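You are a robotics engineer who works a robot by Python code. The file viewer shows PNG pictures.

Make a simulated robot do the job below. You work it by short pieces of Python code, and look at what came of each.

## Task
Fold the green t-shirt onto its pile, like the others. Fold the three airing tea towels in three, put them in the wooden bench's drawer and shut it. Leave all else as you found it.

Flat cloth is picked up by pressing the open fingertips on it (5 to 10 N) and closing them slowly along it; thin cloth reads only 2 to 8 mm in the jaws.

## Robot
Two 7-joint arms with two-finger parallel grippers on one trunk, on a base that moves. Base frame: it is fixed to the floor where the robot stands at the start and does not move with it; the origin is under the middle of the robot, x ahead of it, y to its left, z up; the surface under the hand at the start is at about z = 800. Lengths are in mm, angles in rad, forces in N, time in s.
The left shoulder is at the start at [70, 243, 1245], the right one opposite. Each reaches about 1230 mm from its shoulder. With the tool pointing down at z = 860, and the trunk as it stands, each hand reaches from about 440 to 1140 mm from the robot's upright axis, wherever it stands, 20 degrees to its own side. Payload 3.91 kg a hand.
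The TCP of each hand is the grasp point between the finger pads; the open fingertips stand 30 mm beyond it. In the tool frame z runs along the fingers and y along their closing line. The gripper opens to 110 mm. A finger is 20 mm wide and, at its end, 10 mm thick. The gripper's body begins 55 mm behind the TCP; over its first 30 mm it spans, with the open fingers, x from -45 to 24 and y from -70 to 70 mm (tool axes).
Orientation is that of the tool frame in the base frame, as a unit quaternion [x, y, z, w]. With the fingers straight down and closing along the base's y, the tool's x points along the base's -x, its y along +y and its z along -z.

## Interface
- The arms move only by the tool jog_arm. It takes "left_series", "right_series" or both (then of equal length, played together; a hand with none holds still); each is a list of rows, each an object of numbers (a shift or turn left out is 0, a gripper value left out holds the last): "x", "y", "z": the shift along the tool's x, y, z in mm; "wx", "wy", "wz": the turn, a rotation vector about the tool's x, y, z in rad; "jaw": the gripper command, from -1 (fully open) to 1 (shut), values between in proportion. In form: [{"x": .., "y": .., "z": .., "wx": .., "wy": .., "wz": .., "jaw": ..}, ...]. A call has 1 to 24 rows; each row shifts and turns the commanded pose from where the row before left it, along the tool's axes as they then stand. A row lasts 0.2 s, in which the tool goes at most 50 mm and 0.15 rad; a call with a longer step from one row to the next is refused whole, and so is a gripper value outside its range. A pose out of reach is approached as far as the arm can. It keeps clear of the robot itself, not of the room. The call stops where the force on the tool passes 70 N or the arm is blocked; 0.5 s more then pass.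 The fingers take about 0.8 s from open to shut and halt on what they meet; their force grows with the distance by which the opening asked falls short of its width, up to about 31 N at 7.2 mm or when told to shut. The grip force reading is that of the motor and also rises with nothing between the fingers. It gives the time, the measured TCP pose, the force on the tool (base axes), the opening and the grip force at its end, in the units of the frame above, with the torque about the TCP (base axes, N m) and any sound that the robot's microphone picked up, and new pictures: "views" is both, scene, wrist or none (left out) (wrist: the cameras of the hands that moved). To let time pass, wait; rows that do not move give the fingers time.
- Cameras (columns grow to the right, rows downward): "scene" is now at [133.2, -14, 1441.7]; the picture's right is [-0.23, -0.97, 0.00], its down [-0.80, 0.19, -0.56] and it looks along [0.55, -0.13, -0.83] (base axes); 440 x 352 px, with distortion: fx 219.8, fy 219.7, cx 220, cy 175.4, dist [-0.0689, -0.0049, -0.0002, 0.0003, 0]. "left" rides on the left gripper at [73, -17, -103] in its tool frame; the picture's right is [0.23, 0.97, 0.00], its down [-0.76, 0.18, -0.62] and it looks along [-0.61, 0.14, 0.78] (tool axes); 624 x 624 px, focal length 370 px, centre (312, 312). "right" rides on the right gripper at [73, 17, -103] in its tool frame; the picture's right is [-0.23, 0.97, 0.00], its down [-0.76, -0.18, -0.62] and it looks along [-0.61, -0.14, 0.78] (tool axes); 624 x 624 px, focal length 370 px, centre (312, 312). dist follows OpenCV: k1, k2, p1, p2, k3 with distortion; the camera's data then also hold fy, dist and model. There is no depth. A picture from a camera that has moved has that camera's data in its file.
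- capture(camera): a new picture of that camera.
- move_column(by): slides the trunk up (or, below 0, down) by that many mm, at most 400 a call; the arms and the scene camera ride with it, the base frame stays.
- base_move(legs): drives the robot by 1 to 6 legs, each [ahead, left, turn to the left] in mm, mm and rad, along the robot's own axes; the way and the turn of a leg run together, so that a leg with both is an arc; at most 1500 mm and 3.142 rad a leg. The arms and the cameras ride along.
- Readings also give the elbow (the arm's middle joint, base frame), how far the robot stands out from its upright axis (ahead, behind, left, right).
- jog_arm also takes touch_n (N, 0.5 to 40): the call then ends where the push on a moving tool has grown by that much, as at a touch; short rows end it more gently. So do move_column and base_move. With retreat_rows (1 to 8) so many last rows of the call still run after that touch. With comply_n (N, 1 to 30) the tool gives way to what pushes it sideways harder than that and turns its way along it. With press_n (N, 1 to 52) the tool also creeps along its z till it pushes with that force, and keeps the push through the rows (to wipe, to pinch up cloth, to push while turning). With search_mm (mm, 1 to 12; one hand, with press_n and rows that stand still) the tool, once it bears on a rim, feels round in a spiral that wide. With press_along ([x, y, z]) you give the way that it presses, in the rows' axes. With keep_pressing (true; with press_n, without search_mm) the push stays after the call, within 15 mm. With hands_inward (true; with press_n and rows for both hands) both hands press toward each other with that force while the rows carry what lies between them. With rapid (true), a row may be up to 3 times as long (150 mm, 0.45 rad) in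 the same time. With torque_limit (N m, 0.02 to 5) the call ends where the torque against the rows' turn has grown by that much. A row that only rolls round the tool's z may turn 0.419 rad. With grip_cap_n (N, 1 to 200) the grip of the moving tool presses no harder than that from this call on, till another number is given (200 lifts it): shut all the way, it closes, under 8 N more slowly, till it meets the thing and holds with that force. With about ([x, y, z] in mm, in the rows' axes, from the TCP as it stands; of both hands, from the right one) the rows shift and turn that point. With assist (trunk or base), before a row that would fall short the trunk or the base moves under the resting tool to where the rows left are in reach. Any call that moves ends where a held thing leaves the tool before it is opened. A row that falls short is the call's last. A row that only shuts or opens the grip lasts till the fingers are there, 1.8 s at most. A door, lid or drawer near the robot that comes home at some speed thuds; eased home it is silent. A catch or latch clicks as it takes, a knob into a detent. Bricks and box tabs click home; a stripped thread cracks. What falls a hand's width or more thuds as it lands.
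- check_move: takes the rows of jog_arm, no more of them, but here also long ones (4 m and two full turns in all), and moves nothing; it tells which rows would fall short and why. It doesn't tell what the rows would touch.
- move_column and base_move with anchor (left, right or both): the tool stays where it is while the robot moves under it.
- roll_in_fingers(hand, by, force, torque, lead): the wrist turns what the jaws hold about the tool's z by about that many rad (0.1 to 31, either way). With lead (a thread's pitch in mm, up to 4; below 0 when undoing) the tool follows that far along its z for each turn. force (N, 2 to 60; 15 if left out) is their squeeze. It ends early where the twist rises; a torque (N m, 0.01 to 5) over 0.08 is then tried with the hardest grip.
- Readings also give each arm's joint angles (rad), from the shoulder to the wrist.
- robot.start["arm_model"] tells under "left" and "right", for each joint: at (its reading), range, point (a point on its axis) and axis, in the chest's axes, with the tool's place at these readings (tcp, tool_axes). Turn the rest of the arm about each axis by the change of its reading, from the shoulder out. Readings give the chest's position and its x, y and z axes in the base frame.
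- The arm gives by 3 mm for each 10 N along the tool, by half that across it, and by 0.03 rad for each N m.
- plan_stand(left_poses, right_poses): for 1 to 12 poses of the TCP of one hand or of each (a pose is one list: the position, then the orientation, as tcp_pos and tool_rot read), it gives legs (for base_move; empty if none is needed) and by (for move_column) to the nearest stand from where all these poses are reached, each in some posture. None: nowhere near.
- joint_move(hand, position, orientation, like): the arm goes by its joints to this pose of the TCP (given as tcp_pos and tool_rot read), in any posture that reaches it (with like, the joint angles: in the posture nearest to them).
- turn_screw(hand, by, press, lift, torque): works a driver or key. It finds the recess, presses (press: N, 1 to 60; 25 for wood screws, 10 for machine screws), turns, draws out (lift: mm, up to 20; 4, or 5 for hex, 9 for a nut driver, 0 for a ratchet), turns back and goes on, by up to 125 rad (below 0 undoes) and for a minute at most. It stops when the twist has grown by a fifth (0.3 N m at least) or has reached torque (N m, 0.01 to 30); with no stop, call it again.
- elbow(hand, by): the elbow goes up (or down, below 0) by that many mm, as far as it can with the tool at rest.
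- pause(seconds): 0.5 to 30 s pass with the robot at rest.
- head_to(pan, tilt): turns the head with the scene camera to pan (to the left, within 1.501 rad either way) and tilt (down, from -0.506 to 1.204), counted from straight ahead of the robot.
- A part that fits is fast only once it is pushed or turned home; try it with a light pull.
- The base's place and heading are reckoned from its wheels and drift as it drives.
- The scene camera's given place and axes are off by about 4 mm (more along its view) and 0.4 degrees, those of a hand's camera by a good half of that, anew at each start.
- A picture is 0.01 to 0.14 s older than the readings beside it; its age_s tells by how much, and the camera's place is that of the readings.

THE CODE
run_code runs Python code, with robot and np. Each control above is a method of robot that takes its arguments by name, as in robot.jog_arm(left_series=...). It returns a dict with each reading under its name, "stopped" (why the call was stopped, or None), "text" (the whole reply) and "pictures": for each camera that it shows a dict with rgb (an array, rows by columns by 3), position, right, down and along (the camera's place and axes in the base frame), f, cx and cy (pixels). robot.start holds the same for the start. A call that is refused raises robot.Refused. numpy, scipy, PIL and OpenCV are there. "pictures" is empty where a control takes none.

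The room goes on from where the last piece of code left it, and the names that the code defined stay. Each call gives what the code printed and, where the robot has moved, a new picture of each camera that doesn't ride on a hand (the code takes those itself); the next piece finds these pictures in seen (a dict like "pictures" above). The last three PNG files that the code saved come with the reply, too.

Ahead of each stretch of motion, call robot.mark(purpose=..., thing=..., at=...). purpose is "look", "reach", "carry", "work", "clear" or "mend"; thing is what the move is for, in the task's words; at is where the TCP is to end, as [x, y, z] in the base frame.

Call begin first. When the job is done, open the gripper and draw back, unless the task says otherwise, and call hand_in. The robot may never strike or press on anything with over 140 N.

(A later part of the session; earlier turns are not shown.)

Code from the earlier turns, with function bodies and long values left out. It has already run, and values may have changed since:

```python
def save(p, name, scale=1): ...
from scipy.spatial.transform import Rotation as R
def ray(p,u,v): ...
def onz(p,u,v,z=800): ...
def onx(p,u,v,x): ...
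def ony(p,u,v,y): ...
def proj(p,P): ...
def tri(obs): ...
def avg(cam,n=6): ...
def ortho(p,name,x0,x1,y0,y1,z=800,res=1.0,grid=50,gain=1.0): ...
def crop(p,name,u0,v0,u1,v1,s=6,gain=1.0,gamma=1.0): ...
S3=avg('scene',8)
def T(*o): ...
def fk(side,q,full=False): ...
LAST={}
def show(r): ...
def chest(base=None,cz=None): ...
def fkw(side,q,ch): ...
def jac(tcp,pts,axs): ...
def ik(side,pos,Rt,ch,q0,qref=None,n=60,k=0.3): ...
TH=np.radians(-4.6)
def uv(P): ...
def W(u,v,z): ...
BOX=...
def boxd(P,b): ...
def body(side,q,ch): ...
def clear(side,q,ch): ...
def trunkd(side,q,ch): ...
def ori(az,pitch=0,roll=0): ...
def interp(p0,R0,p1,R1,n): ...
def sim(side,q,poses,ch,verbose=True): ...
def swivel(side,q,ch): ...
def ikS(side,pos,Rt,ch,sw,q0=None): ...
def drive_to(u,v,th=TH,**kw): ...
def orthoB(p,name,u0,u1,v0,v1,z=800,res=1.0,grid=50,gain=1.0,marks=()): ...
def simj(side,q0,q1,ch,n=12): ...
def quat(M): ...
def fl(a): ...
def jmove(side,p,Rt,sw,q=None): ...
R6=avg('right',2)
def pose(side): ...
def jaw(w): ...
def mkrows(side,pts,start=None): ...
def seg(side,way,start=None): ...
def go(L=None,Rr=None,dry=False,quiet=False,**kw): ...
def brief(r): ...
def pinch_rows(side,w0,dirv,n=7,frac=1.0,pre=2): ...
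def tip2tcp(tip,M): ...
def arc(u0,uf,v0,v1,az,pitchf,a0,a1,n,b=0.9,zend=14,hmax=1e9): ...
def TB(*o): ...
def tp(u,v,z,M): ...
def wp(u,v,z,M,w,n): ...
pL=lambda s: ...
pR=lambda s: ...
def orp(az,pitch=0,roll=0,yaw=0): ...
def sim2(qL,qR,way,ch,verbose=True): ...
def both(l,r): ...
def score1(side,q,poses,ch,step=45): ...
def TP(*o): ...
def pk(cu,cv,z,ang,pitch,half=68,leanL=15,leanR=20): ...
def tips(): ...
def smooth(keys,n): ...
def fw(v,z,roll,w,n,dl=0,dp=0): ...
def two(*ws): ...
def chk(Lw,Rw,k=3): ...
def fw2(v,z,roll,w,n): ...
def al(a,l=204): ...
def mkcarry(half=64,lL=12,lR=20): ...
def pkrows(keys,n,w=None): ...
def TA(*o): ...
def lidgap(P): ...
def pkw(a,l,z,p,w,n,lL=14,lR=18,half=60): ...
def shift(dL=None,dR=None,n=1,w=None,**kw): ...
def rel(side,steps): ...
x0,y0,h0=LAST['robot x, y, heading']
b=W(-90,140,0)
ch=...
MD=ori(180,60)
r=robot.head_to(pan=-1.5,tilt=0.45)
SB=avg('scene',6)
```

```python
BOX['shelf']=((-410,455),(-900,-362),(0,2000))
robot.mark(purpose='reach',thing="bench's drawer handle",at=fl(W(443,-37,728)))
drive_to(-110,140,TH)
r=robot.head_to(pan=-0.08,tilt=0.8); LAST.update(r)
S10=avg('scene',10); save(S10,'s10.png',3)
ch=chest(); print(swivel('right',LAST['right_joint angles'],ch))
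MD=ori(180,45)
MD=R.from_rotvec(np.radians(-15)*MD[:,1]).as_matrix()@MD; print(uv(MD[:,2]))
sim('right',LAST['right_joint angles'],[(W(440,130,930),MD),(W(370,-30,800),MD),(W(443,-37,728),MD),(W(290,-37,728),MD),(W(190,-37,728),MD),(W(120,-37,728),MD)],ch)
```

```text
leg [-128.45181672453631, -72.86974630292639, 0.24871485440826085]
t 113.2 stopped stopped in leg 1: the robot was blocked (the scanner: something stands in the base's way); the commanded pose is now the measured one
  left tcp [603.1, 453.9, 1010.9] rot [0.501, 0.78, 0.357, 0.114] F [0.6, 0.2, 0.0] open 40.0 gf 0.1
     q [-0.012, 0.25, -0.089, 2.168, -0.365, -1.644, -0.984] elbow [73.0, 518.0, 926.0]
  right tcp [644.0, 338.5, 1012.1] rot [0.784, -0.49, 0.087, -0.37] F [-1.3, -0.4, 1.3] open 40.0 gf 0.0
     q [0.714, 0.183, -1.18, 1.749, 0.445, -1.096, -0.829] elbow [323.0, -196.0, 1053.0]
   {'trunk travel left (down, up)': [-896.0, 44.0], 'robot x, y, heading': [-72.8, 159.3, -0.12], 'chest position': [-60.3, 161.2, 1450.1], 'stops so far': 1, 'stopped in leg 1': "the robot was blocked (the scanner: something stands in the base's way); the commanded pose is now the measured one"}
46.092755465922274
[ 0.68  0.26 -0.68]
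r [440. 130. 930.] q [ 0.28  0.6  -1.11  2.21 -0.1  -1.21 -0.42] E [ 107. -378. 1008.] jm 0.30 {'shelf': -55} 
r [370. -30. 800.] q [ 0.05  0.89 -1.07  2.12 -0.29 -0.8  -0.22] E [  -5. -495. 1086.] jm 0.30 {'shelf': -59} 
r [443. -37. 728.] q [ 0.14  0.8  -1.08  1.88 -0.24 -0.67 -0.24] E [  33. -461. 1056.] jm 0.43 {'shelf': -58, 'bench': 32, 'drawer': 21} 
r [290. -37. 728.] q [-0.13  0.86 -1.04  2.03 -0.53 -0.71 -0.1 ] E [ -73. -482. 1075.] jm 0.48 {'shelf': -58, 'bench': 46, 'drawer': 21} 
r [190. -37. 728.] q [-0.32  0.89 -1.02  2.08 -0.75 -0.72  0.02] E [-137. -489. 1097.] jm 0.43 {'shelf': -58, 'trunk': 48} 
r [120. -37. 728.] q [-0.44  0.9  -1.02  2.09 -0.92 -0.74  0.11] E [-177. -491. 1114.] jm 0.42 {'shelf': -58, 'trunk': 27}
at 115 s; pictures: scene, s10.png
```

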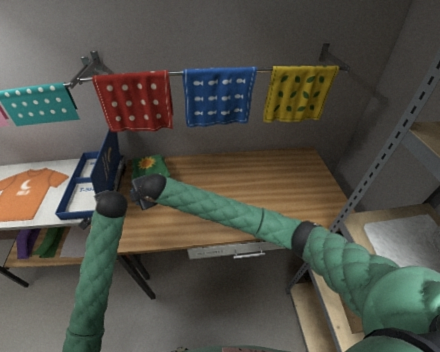

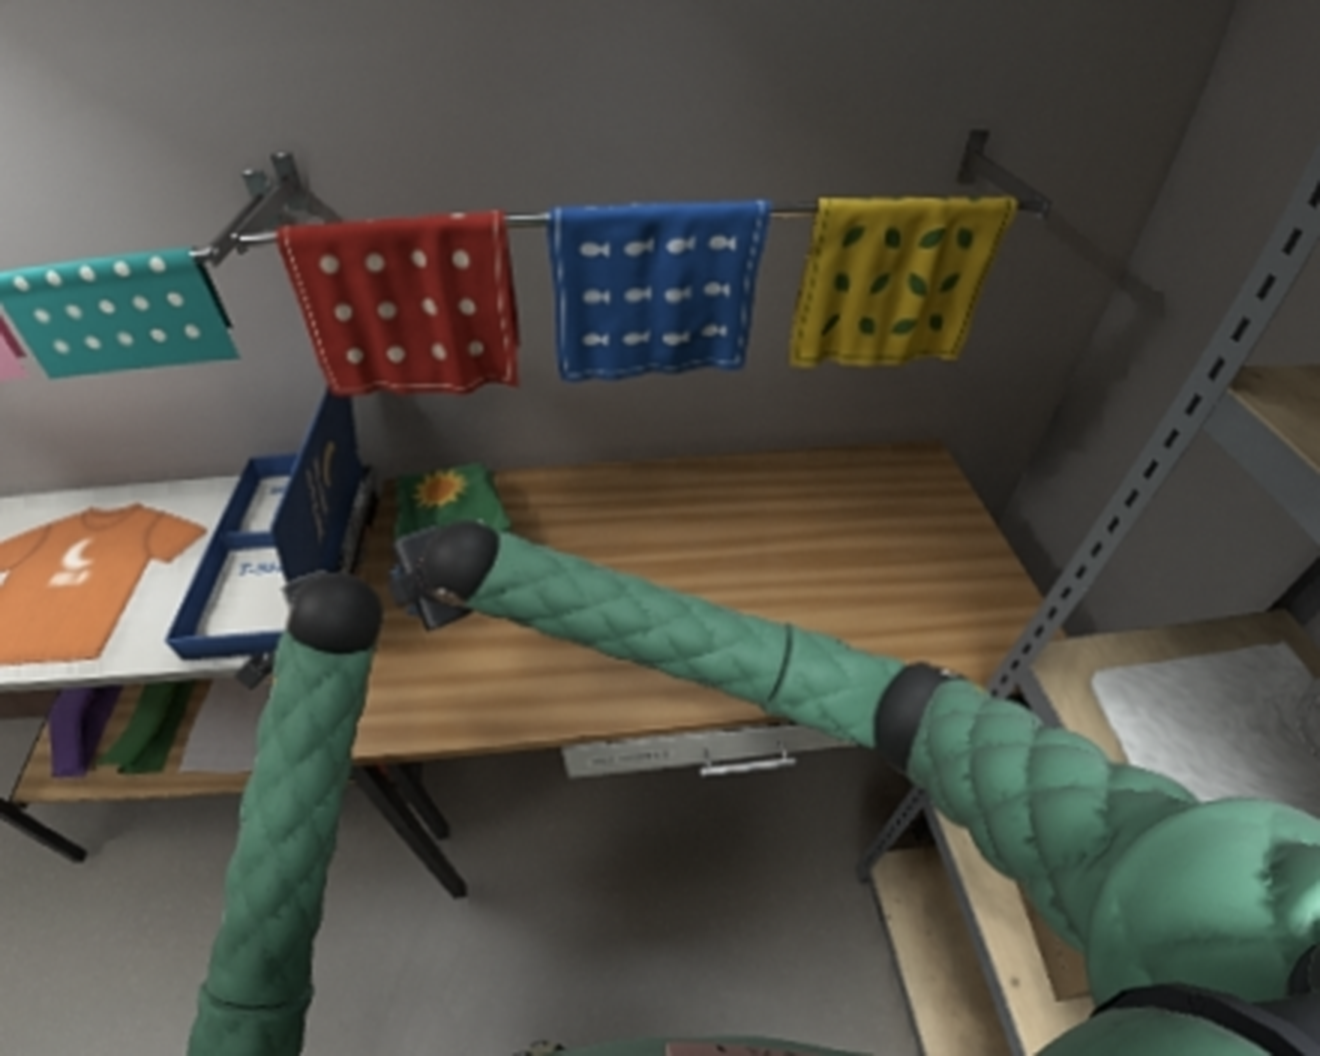

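```python
robot.mark(purpose='look',thing='what stands behind the base',at=fl(pose('right')[0]))
r=robot.head_to(pan=1.5,tilt=1.05); LAST.update(r)
SB2=avg('scene',6); save(SB2,'sb2.png',3)
```

```text
at 117 s; pictures: scene, sb2.png
```

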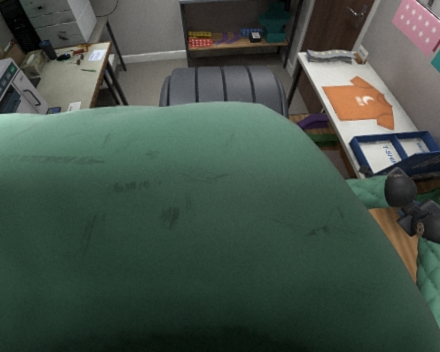

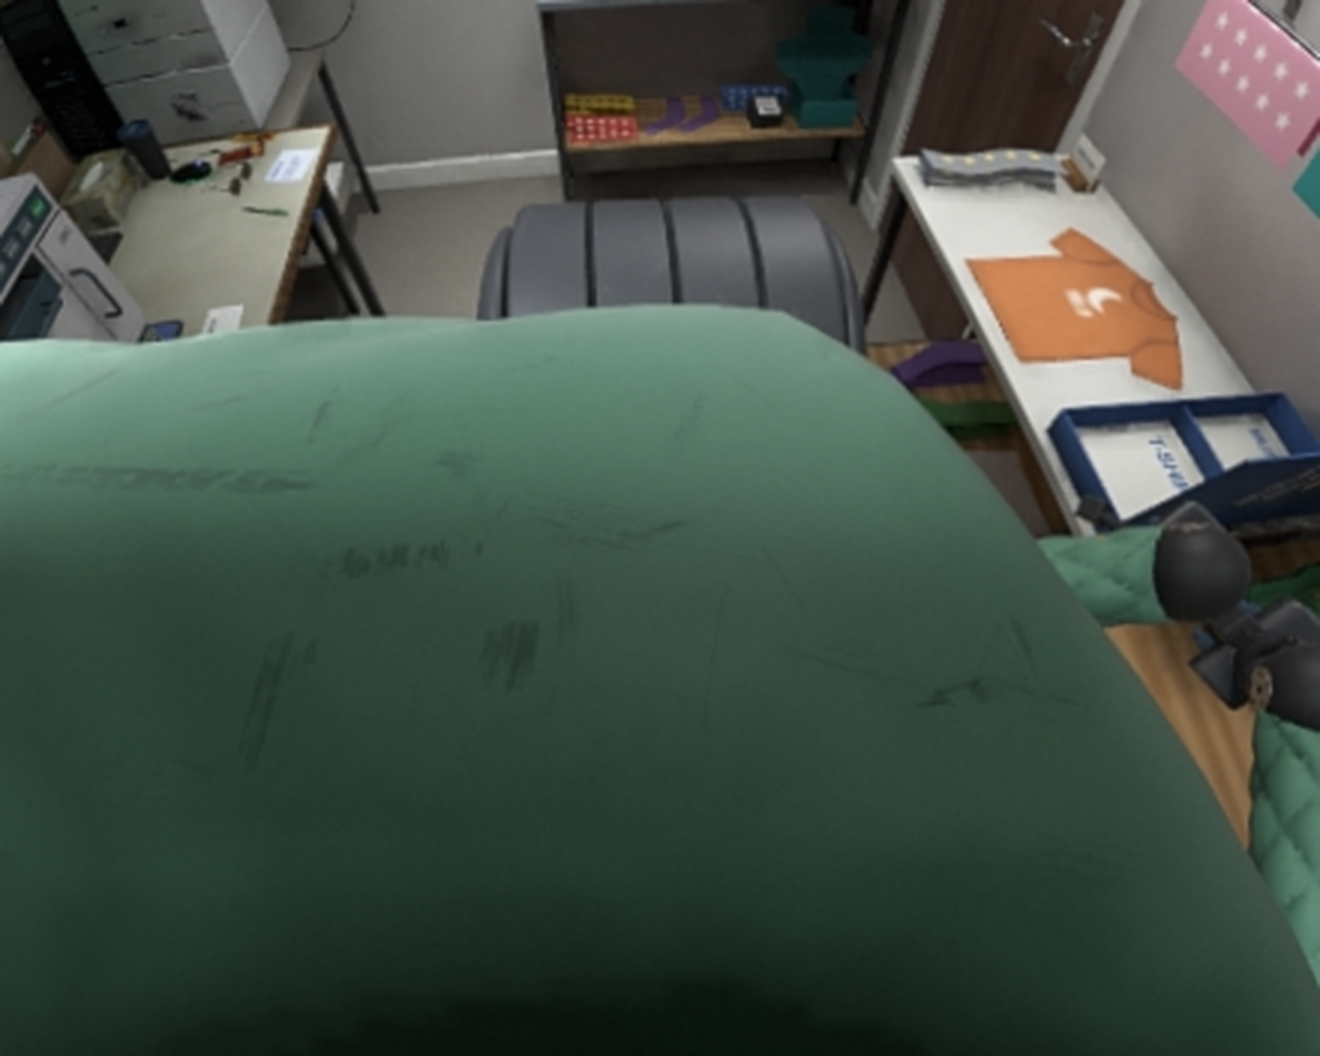

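```python
for z_ in(740,800,900):
    print(z_,[np.round(uv(onz(SB2,u_/3,v_/3,z_))) for u_,v_ in((332,125),(275,318),(143,325),(225,320))],'SB corner',np.round(uv(onz(SB,1290/3,1030/3,z_))),np.round(uv(onz(SB,1319/3,1012/3,z_))),np.round(uv(onz(SB,1258/3,1052/3,z_))))
crop(SB,'c.png',380,290,440,352,s=12,gain=1.5)
```

```text
740 [array([-689., 2038.,  740.]), array([-683., 1302.,  740.]), array([-975., 1331.,  740.]), array([-791., 1314.,  740.])] SB corner [-859. -127.  740.] [-928. -128.  740.] [-786. -122.  740.]
800 [array([-644., 1918.,  800.]), array([-638., 1230.,  800.]), array([-911., 1257.,  800.]), array([-739., 1241.,  800.])] SB corner [-800. -114.  800.] [-865. -114.  800.] [-732. -109.  800.]
900 [array([-569., 1716.,  900.]), array([-564., 1110.,  900.]), array([-805., 1134.,  900.]), array([-653., 1120.,  900.])] SB corner [-703.  -90.  900.] [-760.  -91.  900.] [-642.  -86.  900.]
at 117 s; pictures: c.png
```

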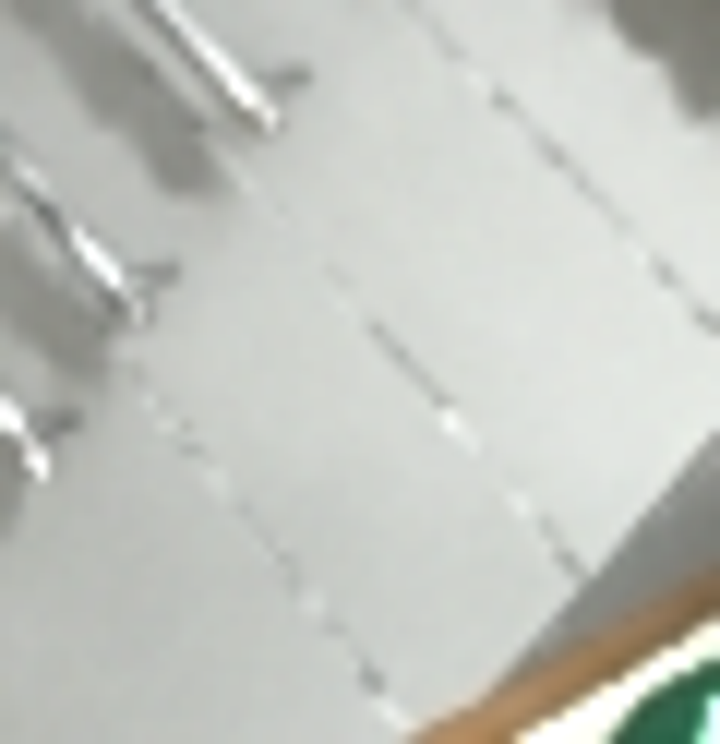

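```python
BOX['rear']=((-1200,-365),(-140,2000),(0,1200))
_body=body
def body(side,q,ch):
    P,rad=_body(side,q,ch); t,Rt,_,_=fkw(side,q,ch)
    return np.vstack([P,t+Rt@[0,22,24],t+Rt@[0,-22,24]]),np.r_[rad,6,6]
robot.mark(purpose='reach',thing="bench's drawer handle",at=fl(W(443,-37,728)))
r=robot.head_to(pan=-0.08,tilt=0.8); LAST.update(r)
ch=chest()
for pit,lean,sw in((45,15,14),(40,15,14),(45,20,12)):
    MD=ori(180,pit); MD=R.from_rotvec(np.radians(-lean)*MD[:,1]).as_matrix()@MD
    qR=ikS('right',W(375,-55,830),MD,ch,sw); print(pit,lean,sw,qR)
    sim('right',qR,[(W(443,-37,728),MD),(W(290,-37,728),MD),(W(200,-37,728),MD),(W(140,-37,728),MD)],ch)
MD=ori(180,45); MD=R.from_rotvec(np.radians(-15)*MD[:,1]).as_matrix()@MD
qR=ikS('right',W(375,-55,830),MD,ch,14); simj('right',LAST['right_joint angles'],qR,ch,10)
```

```text
45 15 14 [-0.51  0.21 -0.12  2.17  0.3  -0.84 -1.57]
r [443. -37. 728.] q [-0.36  0.17 -0.17  1.88  0.31 -0.7  -1.61] E [-183. -171.  937.] jm 0.37 {'bench': 28, 'drawer': -6} 
r [290. -37. 728.] q [-0.64  0.19 -0.16  2.03  0.28 -0.56 -1.63] E [-319. -180. 1003.] jm 0.48 {'bench': 44, 'drawer': -6, 'rear': 5} 
r [200. -37. 728.] q [-0.81  0.21 -0.16  2.08  0.27 -0.45 -1.64] E [-388. -186. 1058.] jm 0.34 {'rear': -16, 'trunk': 55} 
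r [140. -37. 728.] q [-0.92  0.22 -0.16  2.09  0.27 -0.35 -1.65] E [-427. -192. 1099.] jm 0.24 {'rear': -18, 'trunk': 27} 
40 15 14 [-0.48  0.21 -0.12  2.18  0.3  -0.95 -1.54]
r [443. -37. 728.] q [-0.34  0.17 -0.17  1.89  0.3  -0.81 -1.58] E [-173. -170.  934.] jm 0.36 {'bench': 25, 'drawer': -6} 
r [290. -37. 728.] q [-0.63  0.19 -0.16  2.05  0.27 -0.68 -1.59] E [-312. -178.  998.] jm 0.47 {'bench': 38, 'drawer': -6, 'rear': 10} 
r [200. -37. 728.] q [-0.8   0.21 -0.16  2.1   0.26 -0.56 -1.61] E [-383. -184. 1053.] jm 0.35 {'rear': -16, 'trunk': 57} 
r [140. -37. 728.] q [-0.91  0.22 -0.16  2.11  0.26 -0.47 -1.62] E [-424. -188. 1095.] jm 0.25 {'rear': -20, 'trunk': 27} 
45 20 12 [-0.51  0.15 -0.05  2.16  0.48 -0.87 -1.76]
r [443. -37. 728.] q [-0.36  0.12 -0.1   1.87  0.5  -0.74 -1.82] E [-184. -148.  935.] jm 0.38 {'bench': 28, 'drawer': -6, 'rear': 61} 
r [290. -37. 728.] q [-0.65  0.16 -0.11  2.02  0.53 -0.6  -1.87] E [-321. -164. 1001.] jm 0.49 {'bench': 43, 'drawer': -6, 'rear': -4} 
r [200. -37. 728.] q [-0.81  0.2  -0.12  2.07  0.56 -0.48 -1.91] E [-388. -181. 1057.] jm 0.34 {'rear': -22, 'trunk': 60} 
r [140. -37. 728.] q [-0.91  0.23 -0.14  2.08  0.58 -0.38 -1.93] E [-425. -197. 1098.] jm 0.24 {'rear': -21, 'trunk': 33} 
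[ 613.  387. 1013.] E [ 335. -172. 1053.] {'trunk': 80}
[ 596.  371. 1005.] E [ 280. -173. 1010.] {'trunk': 76}
[583. 345. 993.] E [ 221. -174.  974.] {'trunk': 74}
[571. 308. 976.] E [ 157. -176.  947.] {'trunk': 74}
[556. 262. 954.] E [  90. -177.  927.] {'trunk': 76}
[536. 208. 928.] E [  20. -179.  917.] {'trunk': 77}
[509. 148. 900.] E [ -50. -182.  916.] {'bench': 64, 'drawer': 84, 'trunk': 79}
[473.  83. 872.] E [-121. -184.  924.] {'bench': 38, 'drawer': 55, 'trunk': 78}
[428.  15. 848.] E [-190. -187.  942.] {'bench': 49, 'drawer': 30, 'trunk': 82}
[375. -55. 830.] E [-256. -190.  969.] {'bench': 80, 'drawer': 41, 'rear': 64, 'trunk': 84}
at 119 s; pictures: scene
```

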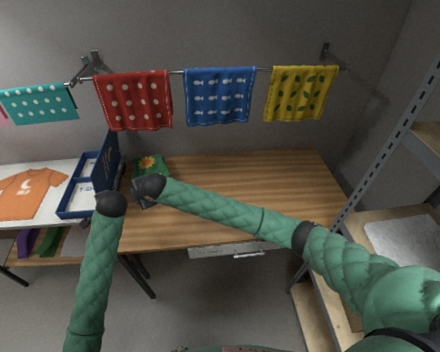

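```python
qR=ikS('right',W(375,-55,830),MD,ch,19)
sim('right',qR,[(W(443,-37,728),MD),(W(140,-37,728),MD)],ch)
jmove('right',W(375,-55,830),MD,None,q=qR)
R11=avg('right',2); save(R11,'r7.png',1.3)
hp=proj(R11,[W(453,36,718),W(453,-109,718)]); print(hp*1.3)
```

```text
r [443. -37. 728.] q [-0.35  0.23 -0.23  1.88  0.27 -0.68 -1.5 ] E [-175. -203.  941.] jm 0.37 {'bench': 28, 'drawer': -6} 
r [140. -37. 728.] q [-0.91  0.26 -0.19  2.09  0.18 -0.34 -1.53] E [-422. -211. 1099.] jm 0.24 {'bench': 44, 'drawer': -6, 'rear': -3, 'trunk': 27} 
t 125.1 stopped None
  left tcp [602.9, 452.8, 1011.2] rot [0.501, 0.78, 0.357, 0.113] F [0.5, 0.4, -0.2] open 40.0 gf 0.1
     q [-0.007, 0.25, -0.089, 2.157, -0.363, -1.642, -0.984] elbow [76.0, 518.0, 925.0]
  right tcp [369.4, -84.7, 830.2] rot [0.66, -0.639, 0.195, -0.345] F [-1.4, -0.8, 1.8] open 40.0 gf 0.0
     q [-0.485, 0.318, -0.199, 2.162, 0.25, -0.799, -1.41] elbow [-256.0, -226.0, 977.0]
   {'trunk travel left (down, up)': [-896.0, 44.0], 'robot x, y, heading': [-72.9, 159.3, -0.12], 'chest position': [-66.1, 159.3, 1449.7], 'stops so far': 1}
[[465.84 290.26]
 [414.74 -39.35]]
at 125 s; pictures: scene, r7.png
```

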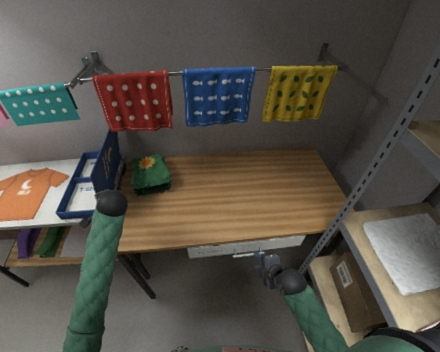

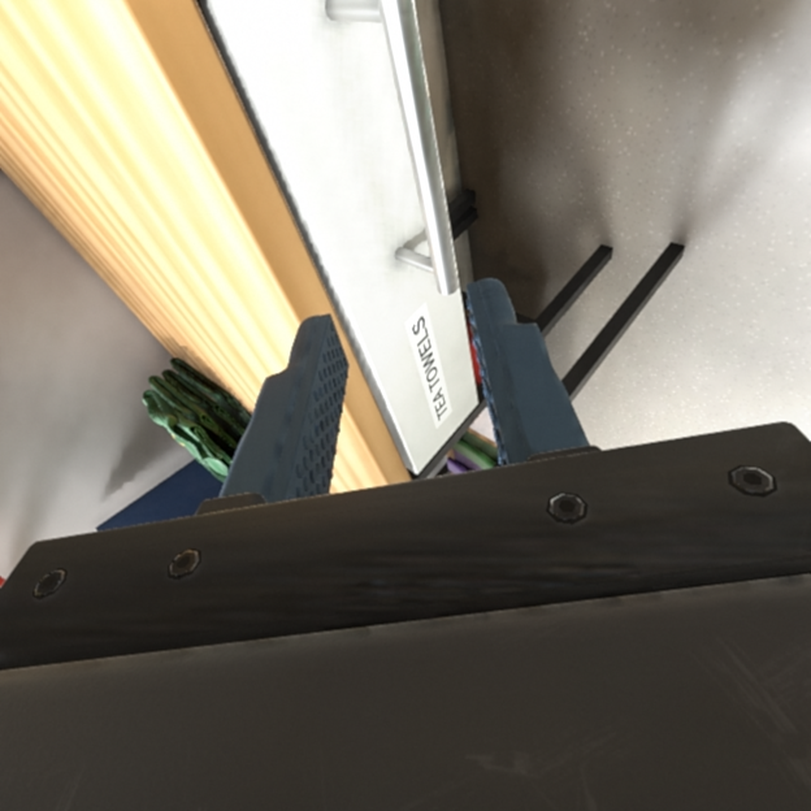

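```python
S11=avg('scene',10)
crop(S10,'c6.png',180,230,310,275,s=9,gain=1.5)
print('handle L',TP((R11,449/1.3,291/1.3),(S10,700/3,771/3)), TP((R11,449/1.3,291/1.3),(R6,688/1.5,466/1.5)))
for px in((449,291),(398,5)):
    o,d=ray(R11,px[0]/1.3,px[1]/1.3); o=uv(o); d=uv(d); print(px,[np.round(o+d*(zz-o[2])/d[2]) for zz in(712,718,724)])
for px in((138,0),(385,480)):
    print('bench edge',uv(onz(R11,px[0]/1.3,px[1]/1.3,801.4)))
for px in((328,8),(399,255)):
    o,d=ray(R11,px[0]/1.3,px[1]/1.3); o=uv(o); d=uv(d); print('post foot',[np.round(o+d*(zz-o[2])/d[2]) for zz in(712,718,724)])
orthoB(S11,'o8.png',400,1100,-650,650,gain=1.5,res=1.0,z=801)
```

```text
handle L (array([457.,  36., 723.]), np.float64(4.6)) (array([457.,  31., 727.]), np.float64(0.2))
(449, 291) [array([473.,  50., 712.]), array([467.,  42., 718.]), array([460.,  35., 724.])]
(398, 5) [array([471., -95., 712.]), array([465., -97., 718.]), array([459., -99., 724.])]
bench edge [ 481.06 -126.55  801.4 ]
bench edge [494.78 188.17 801.4 ]
post foot [array([512., -94., 712.]), array([505., -96., 718.]), array([497., -98., 724.])]
post foot [array([511.,  35., 712.]), array([503.,  28., 718.]), array([496.,  21., 724.])]
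at 125 s; pictures: c6.png, o8.png
```

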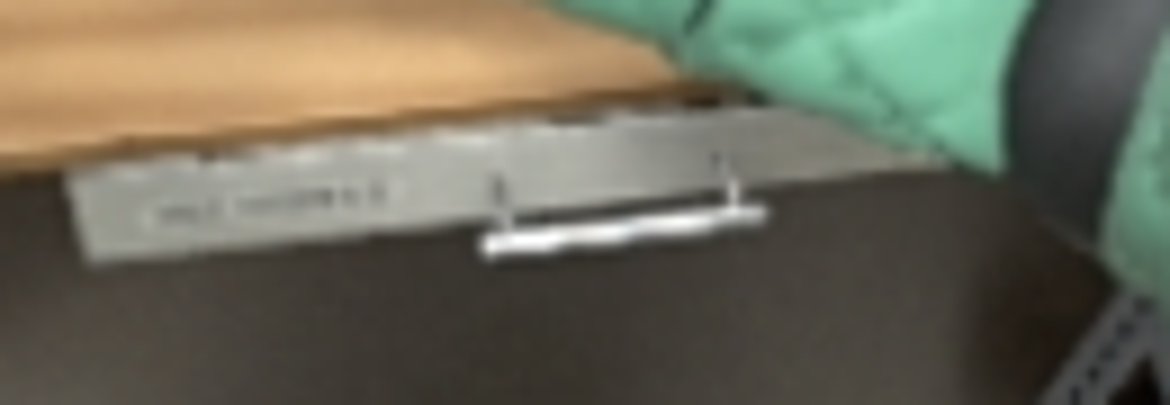

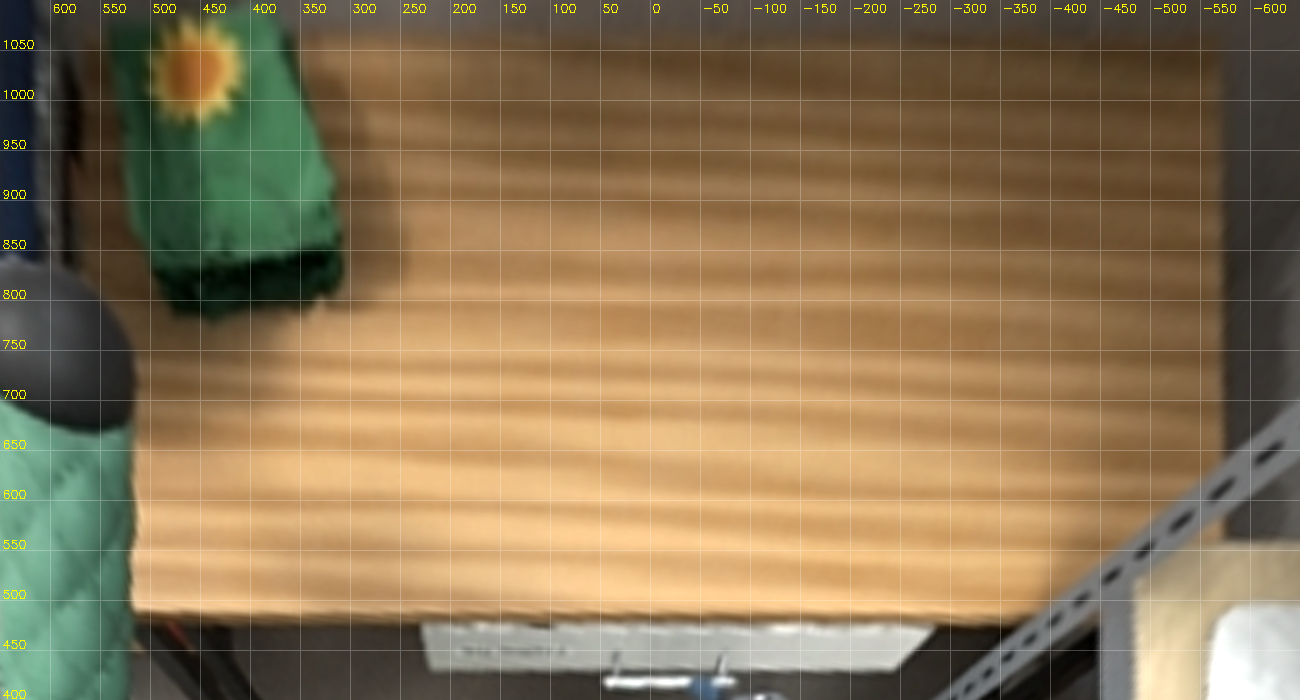

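```python
H=W(457,-38,725); zt=MD[:,2]
go(None,seg('right',[(H-55*zt,MD,28,3),(H-15*zt,MD,28,3)]))
r=robot.jog_arm(right_series=[{'jaw':1.0}]); LAST.update(r); brief(r)
R11=avg('right',1); save(R11,'r7.png',1.3)
```

```text
t 126.7 stopped None
  left [ 564.6  499.9 1011.2] F [0.3 0.2 0.1] open 40.0 gf 0.0 E [ 33. 522. 926.] q [-0.01  0.25 -0.09  2.16 -0.36 -1.64 -0.98]
  right [447.3 -41.9 735.9] F [-1.6 -0.9  1.5] open 27.8 gf 0.1 E [-164. -222.  944.] q [-0.33  0.27 -0.25  1.88  0.25 -0.67 -1.44]
   {"right joints allow a turn about the tool's z of": [0.873, -3.84], 'stops so far': 1}
t 127.3 stopped None
  left [ 564.7  500.  1011.1] F [0.4 0.4 0.2] open 40.0 gf 0.1 E [ 34. 522. 926.] q [-0.01  0.25 -0.09  2.16 -0.36 -1.64 -0.98]
  right [447.1 -41.6 736.1] F [-0.5 -0.7  2.8] open 11.8 gf 31.3 E [-164. -222.  944.] q [-0.33  0.27 -0.26  1.88  0.25 -0.67 -1.44]
   {'left_mean force': [0.49, 0.32, 0.17], 'right_mean force': [-1.37, -0.66, 2.16], "right joints allow a turn about the tool's z of": [0.873, -3.84], 'stops so far': 1}
at 127 s; pictures: scene, r7.png
```

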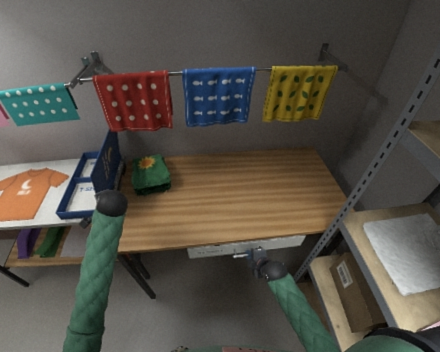

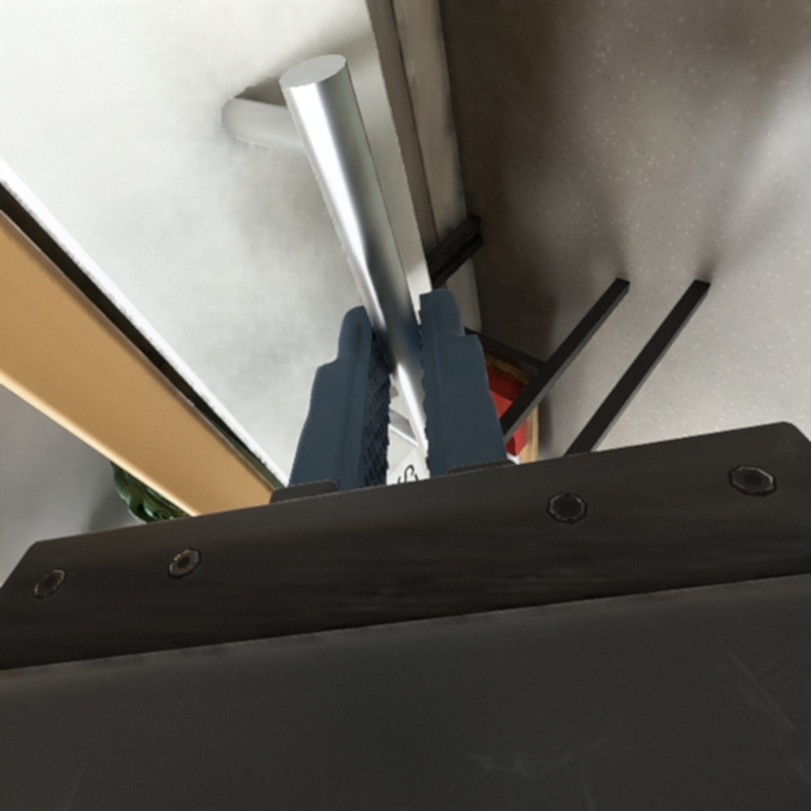

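```python
robot.mark(purpose='work',thing="bench's drawer, pull open",at=fl(W(170,-42,736)))
Rw=rel('right',[((-8,0,0),1,None),((-14,0,0),1,None),((-168,0,0),8,None),((-10,0,0),1,None)])
go(None,Rw,comply_n=8)
S12=avg('scene',8); save(S12,'s10.png',3)
```

```text
t 129.9 stopped None
  left [ 564.4  500.1 1011.2] F [0.4 0.5 0.2] open 40.0 gf 0.0 E [ 35. 523. 926.] q [-0.    0.25 -0.09  2.15 -0.36 -1.64 -0.98]
  right [246.9 -41.1 736.1] F [-0.2  1.5  4.8] open 11.8 gf 31.5 E [-334. -238. 1032.] q [-0.7   0.31 -0.24  2.06  0.13 -0.48 -1.39]
   {"right joints allow a turn about the tool's z of": [1.396, -3.84], 'stops so far': 1}
at 130 s; pictures: scene, s10.png
```

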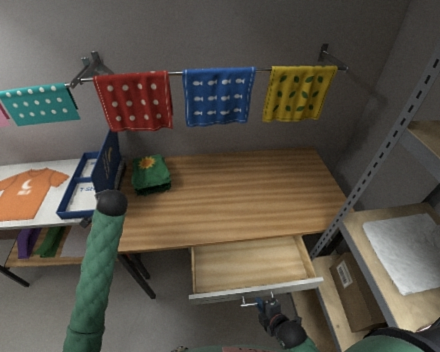

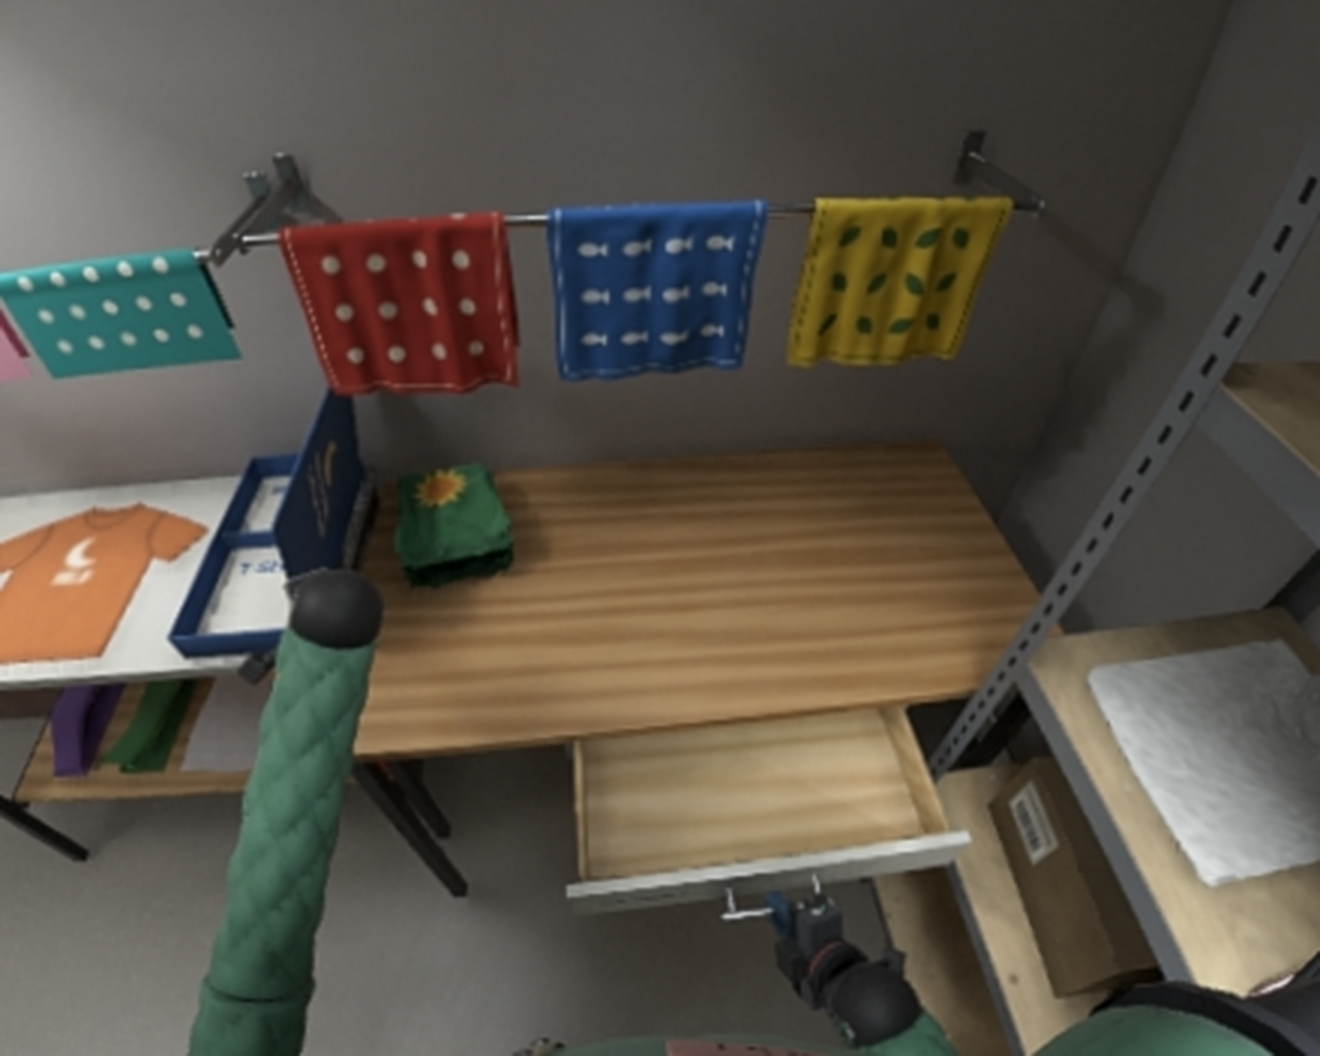

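```python
Rw=rel('right',[((-90,0,0),18,None)])
print(robot.check_move(right_series=mkrows('right',Rw))['text'])
go(None,Rw,touch_n=12)
S12=avg('scene',10); save(S12,'s10.png',3)
```

```text
every row is in reach
t 134.0 stopped None
  left [ 564.4  499.9 1011.3] F [0.5 0.5 0.1] open 40.0 gf 0.1 E [ 35. 523. 926.] q [-0.    0.25 -0.09  2.15 -0.36 -1.64 -0.98]
  right [158.3 -40.9 736.1] F [1.5 1.9 3.4] open 11.8 gf 30.4 E [-400. -233. 1087.] q [-0.87  0.31 -0.22  2.09  0.09 -0.36 -1.4 ]
   {"right joints allow a turn about the tool's z of": [1.745, -3.316], 'stops so far': 1}
at 134 s; pictures: scene, s10.png
```

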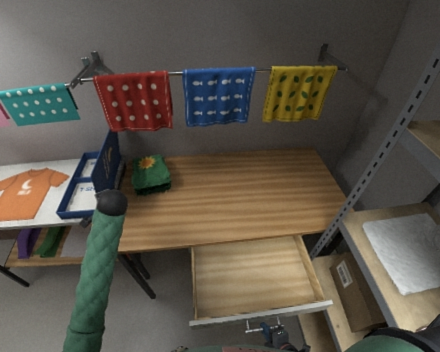

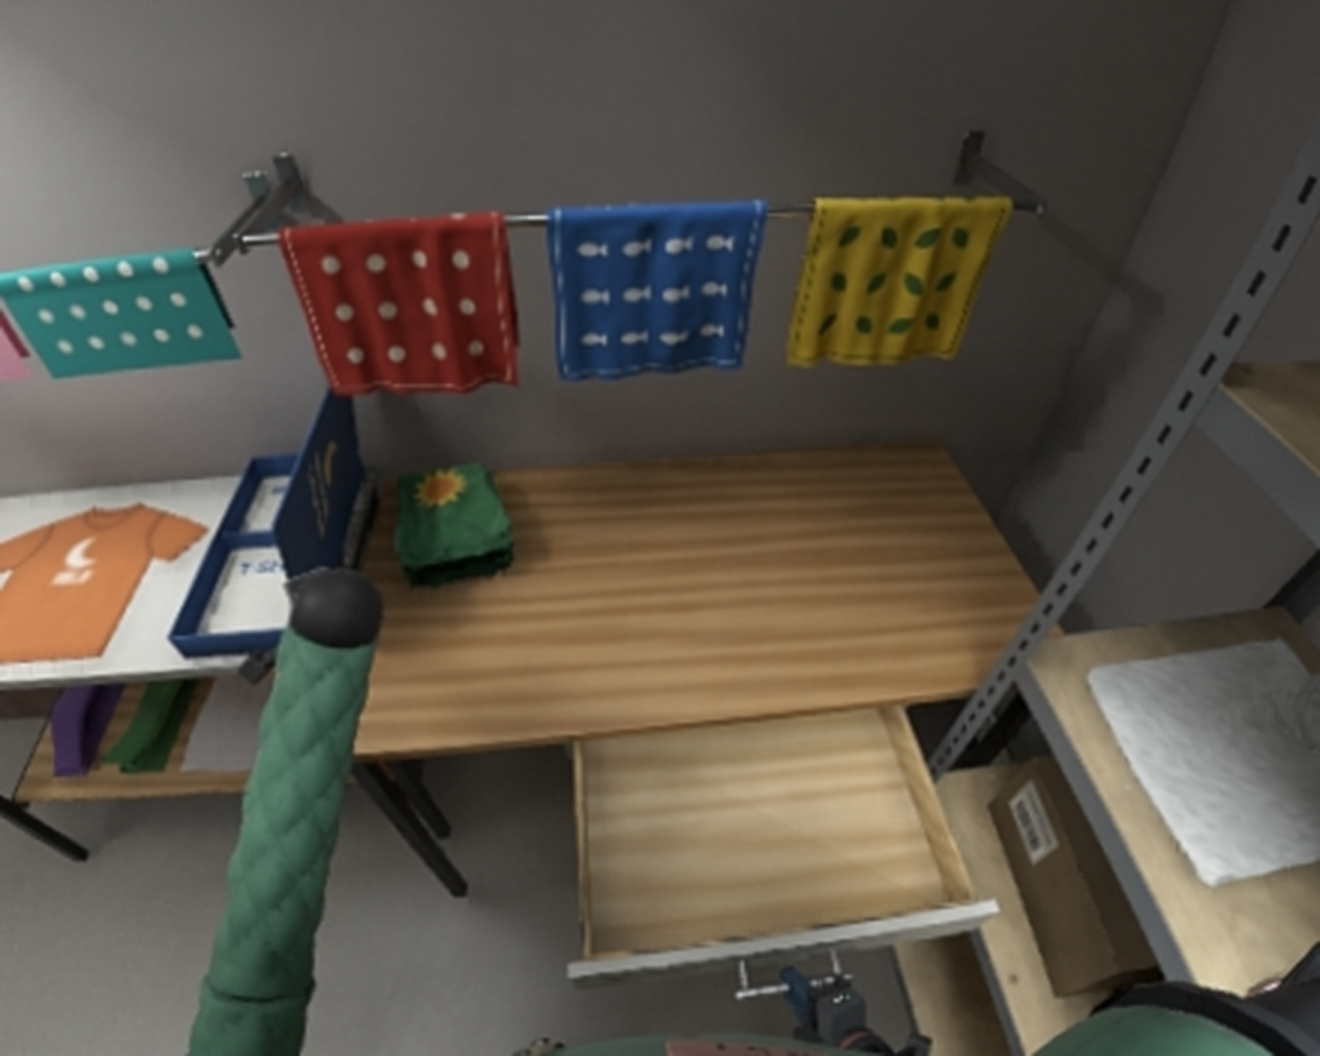

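```python
for n,px,zz in(('front TL',(569,964),768),('front TR',(993,900),768),('left wall top',(583,950),758),('left wall top back',(573,745),758),('right wall top',(972,900),758),('right wall top back',(897,708),758)):
    print(n,np.round(uv(onz(S12,px[0]/3,px[1]/3,zz))))
for px in((950,905),(880,712),(593,955),(584,745)):
    print(px,[np.round(uv(onz(S12,px[0]/3,px[1]/3,zz))) for zz in(700,680,660)])
BOX['drawer']=((165,900),(-300,235),(660,770)); BOX['towels']=((850,900),(-415,510),(1345,1385))
def tw(u,z,p,vl=163,vr=-46,leanL=0,leanR=0):
    Ml=ori(0,p); Mr=ori(180,p)
    Ml=R.from_rotvec(np.radians(leanL)*Ml[:,1]).as_matrix()@Ml; Mr=R.from_rotvec(np.radians(-leanR)*Mr[:,1]).as_matrix()@Mr
    return both((u,vl,z,Ml),(u,vr,z,Mr))
ch=chest()
cyc1=[tw(865,1160,130),tw(700,1250,130),tw(540,1320,125),tw(830,1225,95),tw(690,1080,50),tw(545,940,10),tw(660,815,-12),tw(700,860,0),tw(815,803,0),tw(690,900,35),tw(570,815,45),tw(550,803,0),tw(560,960,10),tw(440,850,10),tw(310,695,15)]
cyc2=[tw(865,1160,130),tw(700,1250,130),tw(540,1320,125),tw(535,1225,110),tw(680,1080,80),tw(825,930,60),tw(700,815,48),tw(600,860,20),tw(545,803,0),tw(680,900,0),tw(795,815,-15),tw(810,803,0),tw(700,960,20),tw(290,850,15),tw(420,695,5)]
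for cyc in(cyc1,cyc2):
    qL=ikS('left',cyc[0][0],cyc[0][1],ch,30,q0=[0.4,0.2,-0.5,1.5,1.5,-0.7,-1.5]); qR=ikS('right',cyc[0][2],cyc[0][3],ch,25,q0=[0.4,0.3,-0.3,1.5,-2.0,-0.6,1.0]); print(qL,qR)
    _=sim2(qL,qR,cyc,ch)
```

```text
array([530., 206., 680.]), array([540., 208., 660.])]
[ 0.51  0.18 -0.68  1.39  1.14  0.83 -2.55] [ 0.42  0.23 -0.45  1.44 -2.28 -0.63  0.93]
L [ 842.  163. 1141.] [ 0.51  0.18 -0.68  1.39  1.14  0.83 -2.55] R [ 842.  -46. 1141.] [ 0.42  0.23 -0.45  1.44 -2.28 -0.63  0.93] 
     EL [284. 455. 998.] ER [ 218. -211.  980.] {}
L [ 677.  163. 1231.] [ 0.26  0.18 -0.59  1.89  1.29  0.66 -2.94] R [ 677.  -46. 1231.] [ 0.14  0.17 -0.26  1.95 -2.18 -0.34  0.66] 
     EL [165. 464. 942.] ER [  80. -178.  925.] {'l.jm': 6}
L [ 515.  163. 1303.] [ 0.01  0.08 -0.57  2.3   1.6   0.53 -3.49] R [ 515.  -46. 1303.] [-0.14 -0.19 -0.06  2.38 -2.18  0.14  0.46] 
     EL [ 30. 412. 911.] ER [-58.  11. 919.] {'l.trunk': 37, 'l.jm': -49, 'r.trunk': -43, 'r.jm': 12}
L [ 800.  163. 1222.] [ 0.41  0.07 -0.47  1.83  2.44  0.75 -3.94] R [ 800.  -46. 1222.] [ 0.39 -0.57  0.36  1.88 -2.76  0.63  0.61] 
     EL [239. 403. 968.] ER [ 193.  177. 1035.] {'l.trunk': 39, 'l.jm': -93, 'r.trunk': -63, 'r.jm': -16}
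L [ 667.  163. 1099.] [ 0.29  0.06 -0.48  2.03  2.9   1.5  -4.23] R [ 667.  -46. 1099.] [ 0.36 -0.8   0.51  2.09 -3.45  1.25  0.77] 
     EL [178. 397. 942.] ER [ 155.  276. 1097.] {'l.jm': -123, 'r.trunk': -65, 'r.jm': -58, 'arms': 11}
L [540. 163. 970.] [ 0.15 -0.02 -0.41  2.    3.1   1.99 -4.28] R [540. -46. 970.] [ 0.3  -0.82  0.57  2.06 -3.88  1.63  0.8 ] 
     EL [108. 359. 922.] ER [ 131.  284. 1094.] {'l.trunk': 32, 'l.jm': -127, 'r.trunk': -65, 'r.jm': -102, 'arms': -9}
L [666. 163. 844.] [ 0.39 -0.09 -0.28  1.38  3.24  1.98 -4.35] R [666. -46. 844.] [ 0.54 -0.58  0.7   1.43 -4.01  1.75  1.05] 
     EL [230. 323. 968.] ER [ 250.  173. 1068.] {'l.bench': 10, 'l.trunk': 26, 'l.jm': -135, 'r.bench': 10, 'r.trunk': -65, 'r.jm': -114, 'arms': 0}
L [700. 163. 890.] [ 0.41 -0.07 -0.3   1.47  3.2   1.88 -4.35] R [700. -46. 890.] [ 0.55 -0.61  0.67  1.52 -3.93  1.64  1.03] 
     EL [237. 332. 970.] ER [ 251.  187. 1078.] {'l.bench': 26, 'l.trunk': 27, 'l.jm': -135, 'r.bench': 26, 'r.trunk': -39, 'r.jm': -112}
L [815. 163. 833.] [ 0.62 -0.1  -0.27  1.02  3.22  1.64 -4.39] R [815. -46. 833.] [ 0.73 -0.44  0.72  1.06 -3.89  1.49  1.21] 
     EL [ 332.  316. 1034.] ER [ 335.  103. 1096.] {'l.bench': 2, 'l.drawer': 32, 'l.trunk': 29, 'l.jm': -138, 'r.bench': 2, 'r.drawer': 32, 'r.trunk': -33, 'r.jm': -106}
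L [673. 163. 925.] [ 0.2   0.02 -0.42  1.79  2.97  1.42 -4.26] R [673. -46. 925.] [ 0.34 -0.74  0.63  1.85 -3.53  1.19  0.82] 
     EL [135. 380. 928.] ER [ 153.  249. 1070.] {'l.bench': 12, 'l.trunk': 32, 'l.jm': -137, 'r.bench': 12, 'r.trunk': -65, 'r.jm': -100, 'arms': 31}
L [549. 163. 836.] [-0.08  0.08 -0.5   1.89  2.75  1.11 -4.1 ] R [549. -46. 836.] [ 0.01 -0.77  0.6   1.96 -3.15  0.95  0.61] 
     EL [-16. 420. 910.] ER [  25.  268. 1049.] {'l.bench': -2, 'l.drawer': 27, 'l.trunk': 30, 'l.jm': -124, 'r.bench': -2, 'r.drawer': 27, 'r.trunk': -65, 'r.jm': -62, 'arms': 31}
L [550. 163. 833.] [ 0.12 -0.04 -0.36  1.74  3.15  1.87 -4.31] R [550. -46. 833.] [ 0.31 -0.75  0.69  1.79 -3.91  1.55  0.88] 
     EL [ 93. 353. 920.] ER [ 142.  250. 1066.] {'l.bench': -2, 'l.drawer': 27, 'l.trunk': 25, 'l.jm': -130, 'r.bench': -2, 'r.drawer': 27, 'r.trunk': -65, 'r.jm': -104, 'arms': 20}
L [555. 163. 990.] [ 0.19 -0.04 -0.39  1.99  3.1   2.02 -4.3 ] R [555. -46. 990.] [ 0.36 -0.84  0.6   2.05 -3.92  1.65  0.78] 
     EL [127. 349. 927.] ER [ 151.  288. 1108.] {'l.bench': 24, 'l.trunk': 26, 'l.jm': -130, 'r.bench': 24, 'r.trunk': -65, 'r.jm': -106, 'arms': -13}
L [435. 163. 880.] [-0.09  0.02 -0.47  2.07  3.04  1.82 -4.24] R [435. -46. 880.] [ 0.09 -0.91  0.64  2.14 -3.76  1.45  0.7 ] 
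     EL [-20. 389. 909.] ER [  52.  316. 1104.] {'l.trunk': 8, 'l.jm': -129, 'r.trunk': -65, 'r.jm': -104, 'arms': -16}
L [302. 163. 724.] [-0.36  0.12 -0.55  1.97  2.9   1.38 -4.1 ] R [302. -46. 724.] [-0.2  -0.89  0.73  2.05 -3.38  1.12  0.57] 
     EL [-166.  445.  936.] ER [ -54.  312. 1092.] {'l.drawer': -8, 'l.trunk': -37, 'l.jm': -122, 'r.drawer': -8, 'r.trunk': -65, 'r.jm': -85, 'arms': -12}
[ 0.51  0.18 -0.68  1.39  1.14  0.83 -2.55] [ 0.42  0.23 -0.45  1.44 -2.28 -0.63  0.93]
L [ 842.  163. 1141.] [ 0.51  0.18 -0.68  1.39  1.14  0.83 -2.55] R [ 842.  -46. 1141.] [ 0.42  0.23 -0.45  1.44 -2.28 -0.63  0.93] 
     EL [284. 455. 998.] ER [ 218. -211.  980.] {}
L [ 677.  163. 1231.] [ 0.26  0.18 -0.59  1.89  1.29  0.66 -2.94] R [ 677.  -46. 1231.] [ 0.14  0.17 -0.26  1.95 -2.18 -0.34  0.66] 
     EL [165. 464. 942.] ER [  80. -178.  925.] {'l.jm': 6}
L [ 515.  163. 1303.] [ 0.01  0.08 -0.57  2.3   1.6   0.53 -3.49] R [ 515.  -46. 1303.] [-0.14 -0.19 -0.06  2.38 -2.18  0.14  0.46] 
     EL [ 30. 412. 911.] ER [-58.  11. 919.] {'l.trunk': 37, 'l.jm': -49, 'r.trunk': -43, 'r.jm': 12}
L [ 507.  163. 1215.] [-0.11  0.07 -0.57  2.29  1.83  0.59 -3.68] R [ 507.  -46. 1215.] [-0.26 -0.35  0.03  2.38 -2.3   0.35  0.49] 
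     EL [-35. 413. 910.] ER [-112.   98.  950.] {'l.trunk': 6, 'l.jm': -68, 'r.trunk': -60, 'r.jm': 4}
L [ 650.  163. 1085.] [ 0.1   0.09 -0.51  2.04  2.48  0.9  -4.01] R [ 650.  -46. 1085.] [ 0.05 -0.63  0.32  2.1  -2.83  0.77  0.65] 
     EL [ 80. 418. 917.] ER [  45.  215. 1010.] {'l.trunk': 14, 'l.jm': -101, 'r.trunk': -63, 'r.jm': -23}
L [799. 163. 945.] [ 0.32  0.06 -0.46  1.58  2.78  0.94 -4.08] R [799. -46. 945.] [ 0.37 -0.58  0.54  1.63 -3.17  0.79  0.8 ] 
     EL [197. 399. 949.] ER [ 182.  180. 1031.] {'l.jm': -107, 'r.trunk': -63, 'r.jm': -30}
L [678. 163. 835.] [ 0.13  0.08 -0.49  1.66  2.82  1.03 -4.08] R [678. -46. 835.] [ 0.19 -0.63  0.56  1.72 -3.21  0.87  0.77] 
     EL [ 99. 414. 920.] ER [ 101.  207. 1017.] {'l.bench': -3, 'l.drawer': 26, 'l.jm': -107, 'r.bench': -3, 'r.drawer': 26, 'r.trunk': -63, 'r.jm': -35}
L [590. 163. 888.] [ 0.14  0.04 -0.44  1.85  3.07  1.65 -4.24] R [590. -46. 888.] [ 0.25 -0.75  0.59  1.91 -3.67  1.38  0.86] 
     EL [101. 393. 920.] ER [ 118.  254. 1060.] {'l.bench': 4, 'l.drawer': 34, 'l.jm': -123, 'r.bench': 4, 'r.drawer': 34, 'r.trunk': -65, 'r.jm': -81, 'arms': 32}
L [545. 163. 833.] [ 0.13 -0.   -0.4   1.75  3.19  1.87 -4.26] R [545. -46. 833.] [ 0.27 -0.72  0.63  1.8  -3.87  1.58  0.91] 
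     EL [ 97. 371. 919.] ER [ 128.  240. 1051.] {'l.bench': 2, 'l.drawer': 32, 'l.trunk': 39, 'l.jm': -126, 'r.bench': 2, 'r.drawer': 32, 'r.trunk': -65, 'r.jm': -101, 'arms': 31}
L [680. 163. 930.] [ 0.4  -0.05 -0.33  1.58  3.24  1.97 -4.31] R [680. -46. 930.] [ 0.53 -0.63  0.62  1.62 -3.94  1.72  1.  ] 
     EL [235. 344. 968.] ER [ 239.  198. 1078.] {'l.bench': 16, 'l.trunk': 33, 'l.jm': -130, 'r.bench': 16, 'r.trunk': -63, 'r.jm': -107, 'arms': 35}
L [803. 163. 844.] [ 0.71 -0.11 -0.26  0.87  3.32  1.83 -4.39] R [803. -46. 844.] [ 0.8  -0.39  0.72  0.92 -3.96  1.72  1.27] 
     EL [ 368.  310. 1067.] ER [ 366.   74. 1114.] {'l.bench': 9, 'l.drawer': 39, 'l.trunk': 33, 'l.jm': -139, 'r.bench': 9, 'r.drawer': 39, 'r.trunk': -36, 'r.jm': -110}
L [810. 163. 833.] [ 0.61 -0.08 -0.3   1.04  3.25  1.64 -4.37] R [810. -46. 833.] [ 0.71 -0.44  0.71  1.08 -3.88  1.5   1.21] 
     EL [ 329.  325. 1031.] ER [ 330.  104. 1091.] {'l.bench': 2, 'l.drawer': 32, 'l.trunk': 37, 'l.jm': -138, 'r.bench': 2, 'r.drawer': 32, 'r.trunk': -1, 'r.jm': -108}
L [690. 163. 988.] [ 0.36 -0.01 -0.39  1.76  3.13  1.78 -4.29] R [690. -46. 988.] [ 0.48 -0.71  0.6   1.81 -3.79  1.51  0.92] 
     EL [215. 366. 957.] ER [ 212.  234. 1090.] {'l.bench': 21, 'l.trunk': 36, 'l.jm': -135, 'r.bench': 21, 'r.trunk': -59, 'r.jm': -101, 'arms': 33}
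L [282. 163. 879.] [-0.34  0.15 -0.64  2.28  2.9   1.71 -4.09] R [282. -46. 879.] [-0.25 -1.02  0.61  2.38 -3.49  1.33  0.52] 
     EL [-153.  459.  934.] ER [ -53.  360. 1154.] {'l.trunk': -31, 'l.jm': -127, 'r.trunk': -65, 'r.jm': -92, 'arms': -38}
L [417. 163. 725.] [-0.11  0.08 -0.5   1.81  3.12  1.59 -4.17] R [417. -46. 725.] [ 0.03 -0.78  0.7   1.87 -3.69  1.3   0.8 ] 
     EL [-35. 421. 911.] ER [  29.  269. 1051.] {'l.bench': 6, 'l.drawer': -6, 'l.trunk': -28, 'l.jm': -116, 'r.bench': 6, 'r.drawer': -6, 'r.trunk': -65, 'r.jm': -82, 'arms': -29}
at 134 s; pictures: none, as the robot has not moved
```

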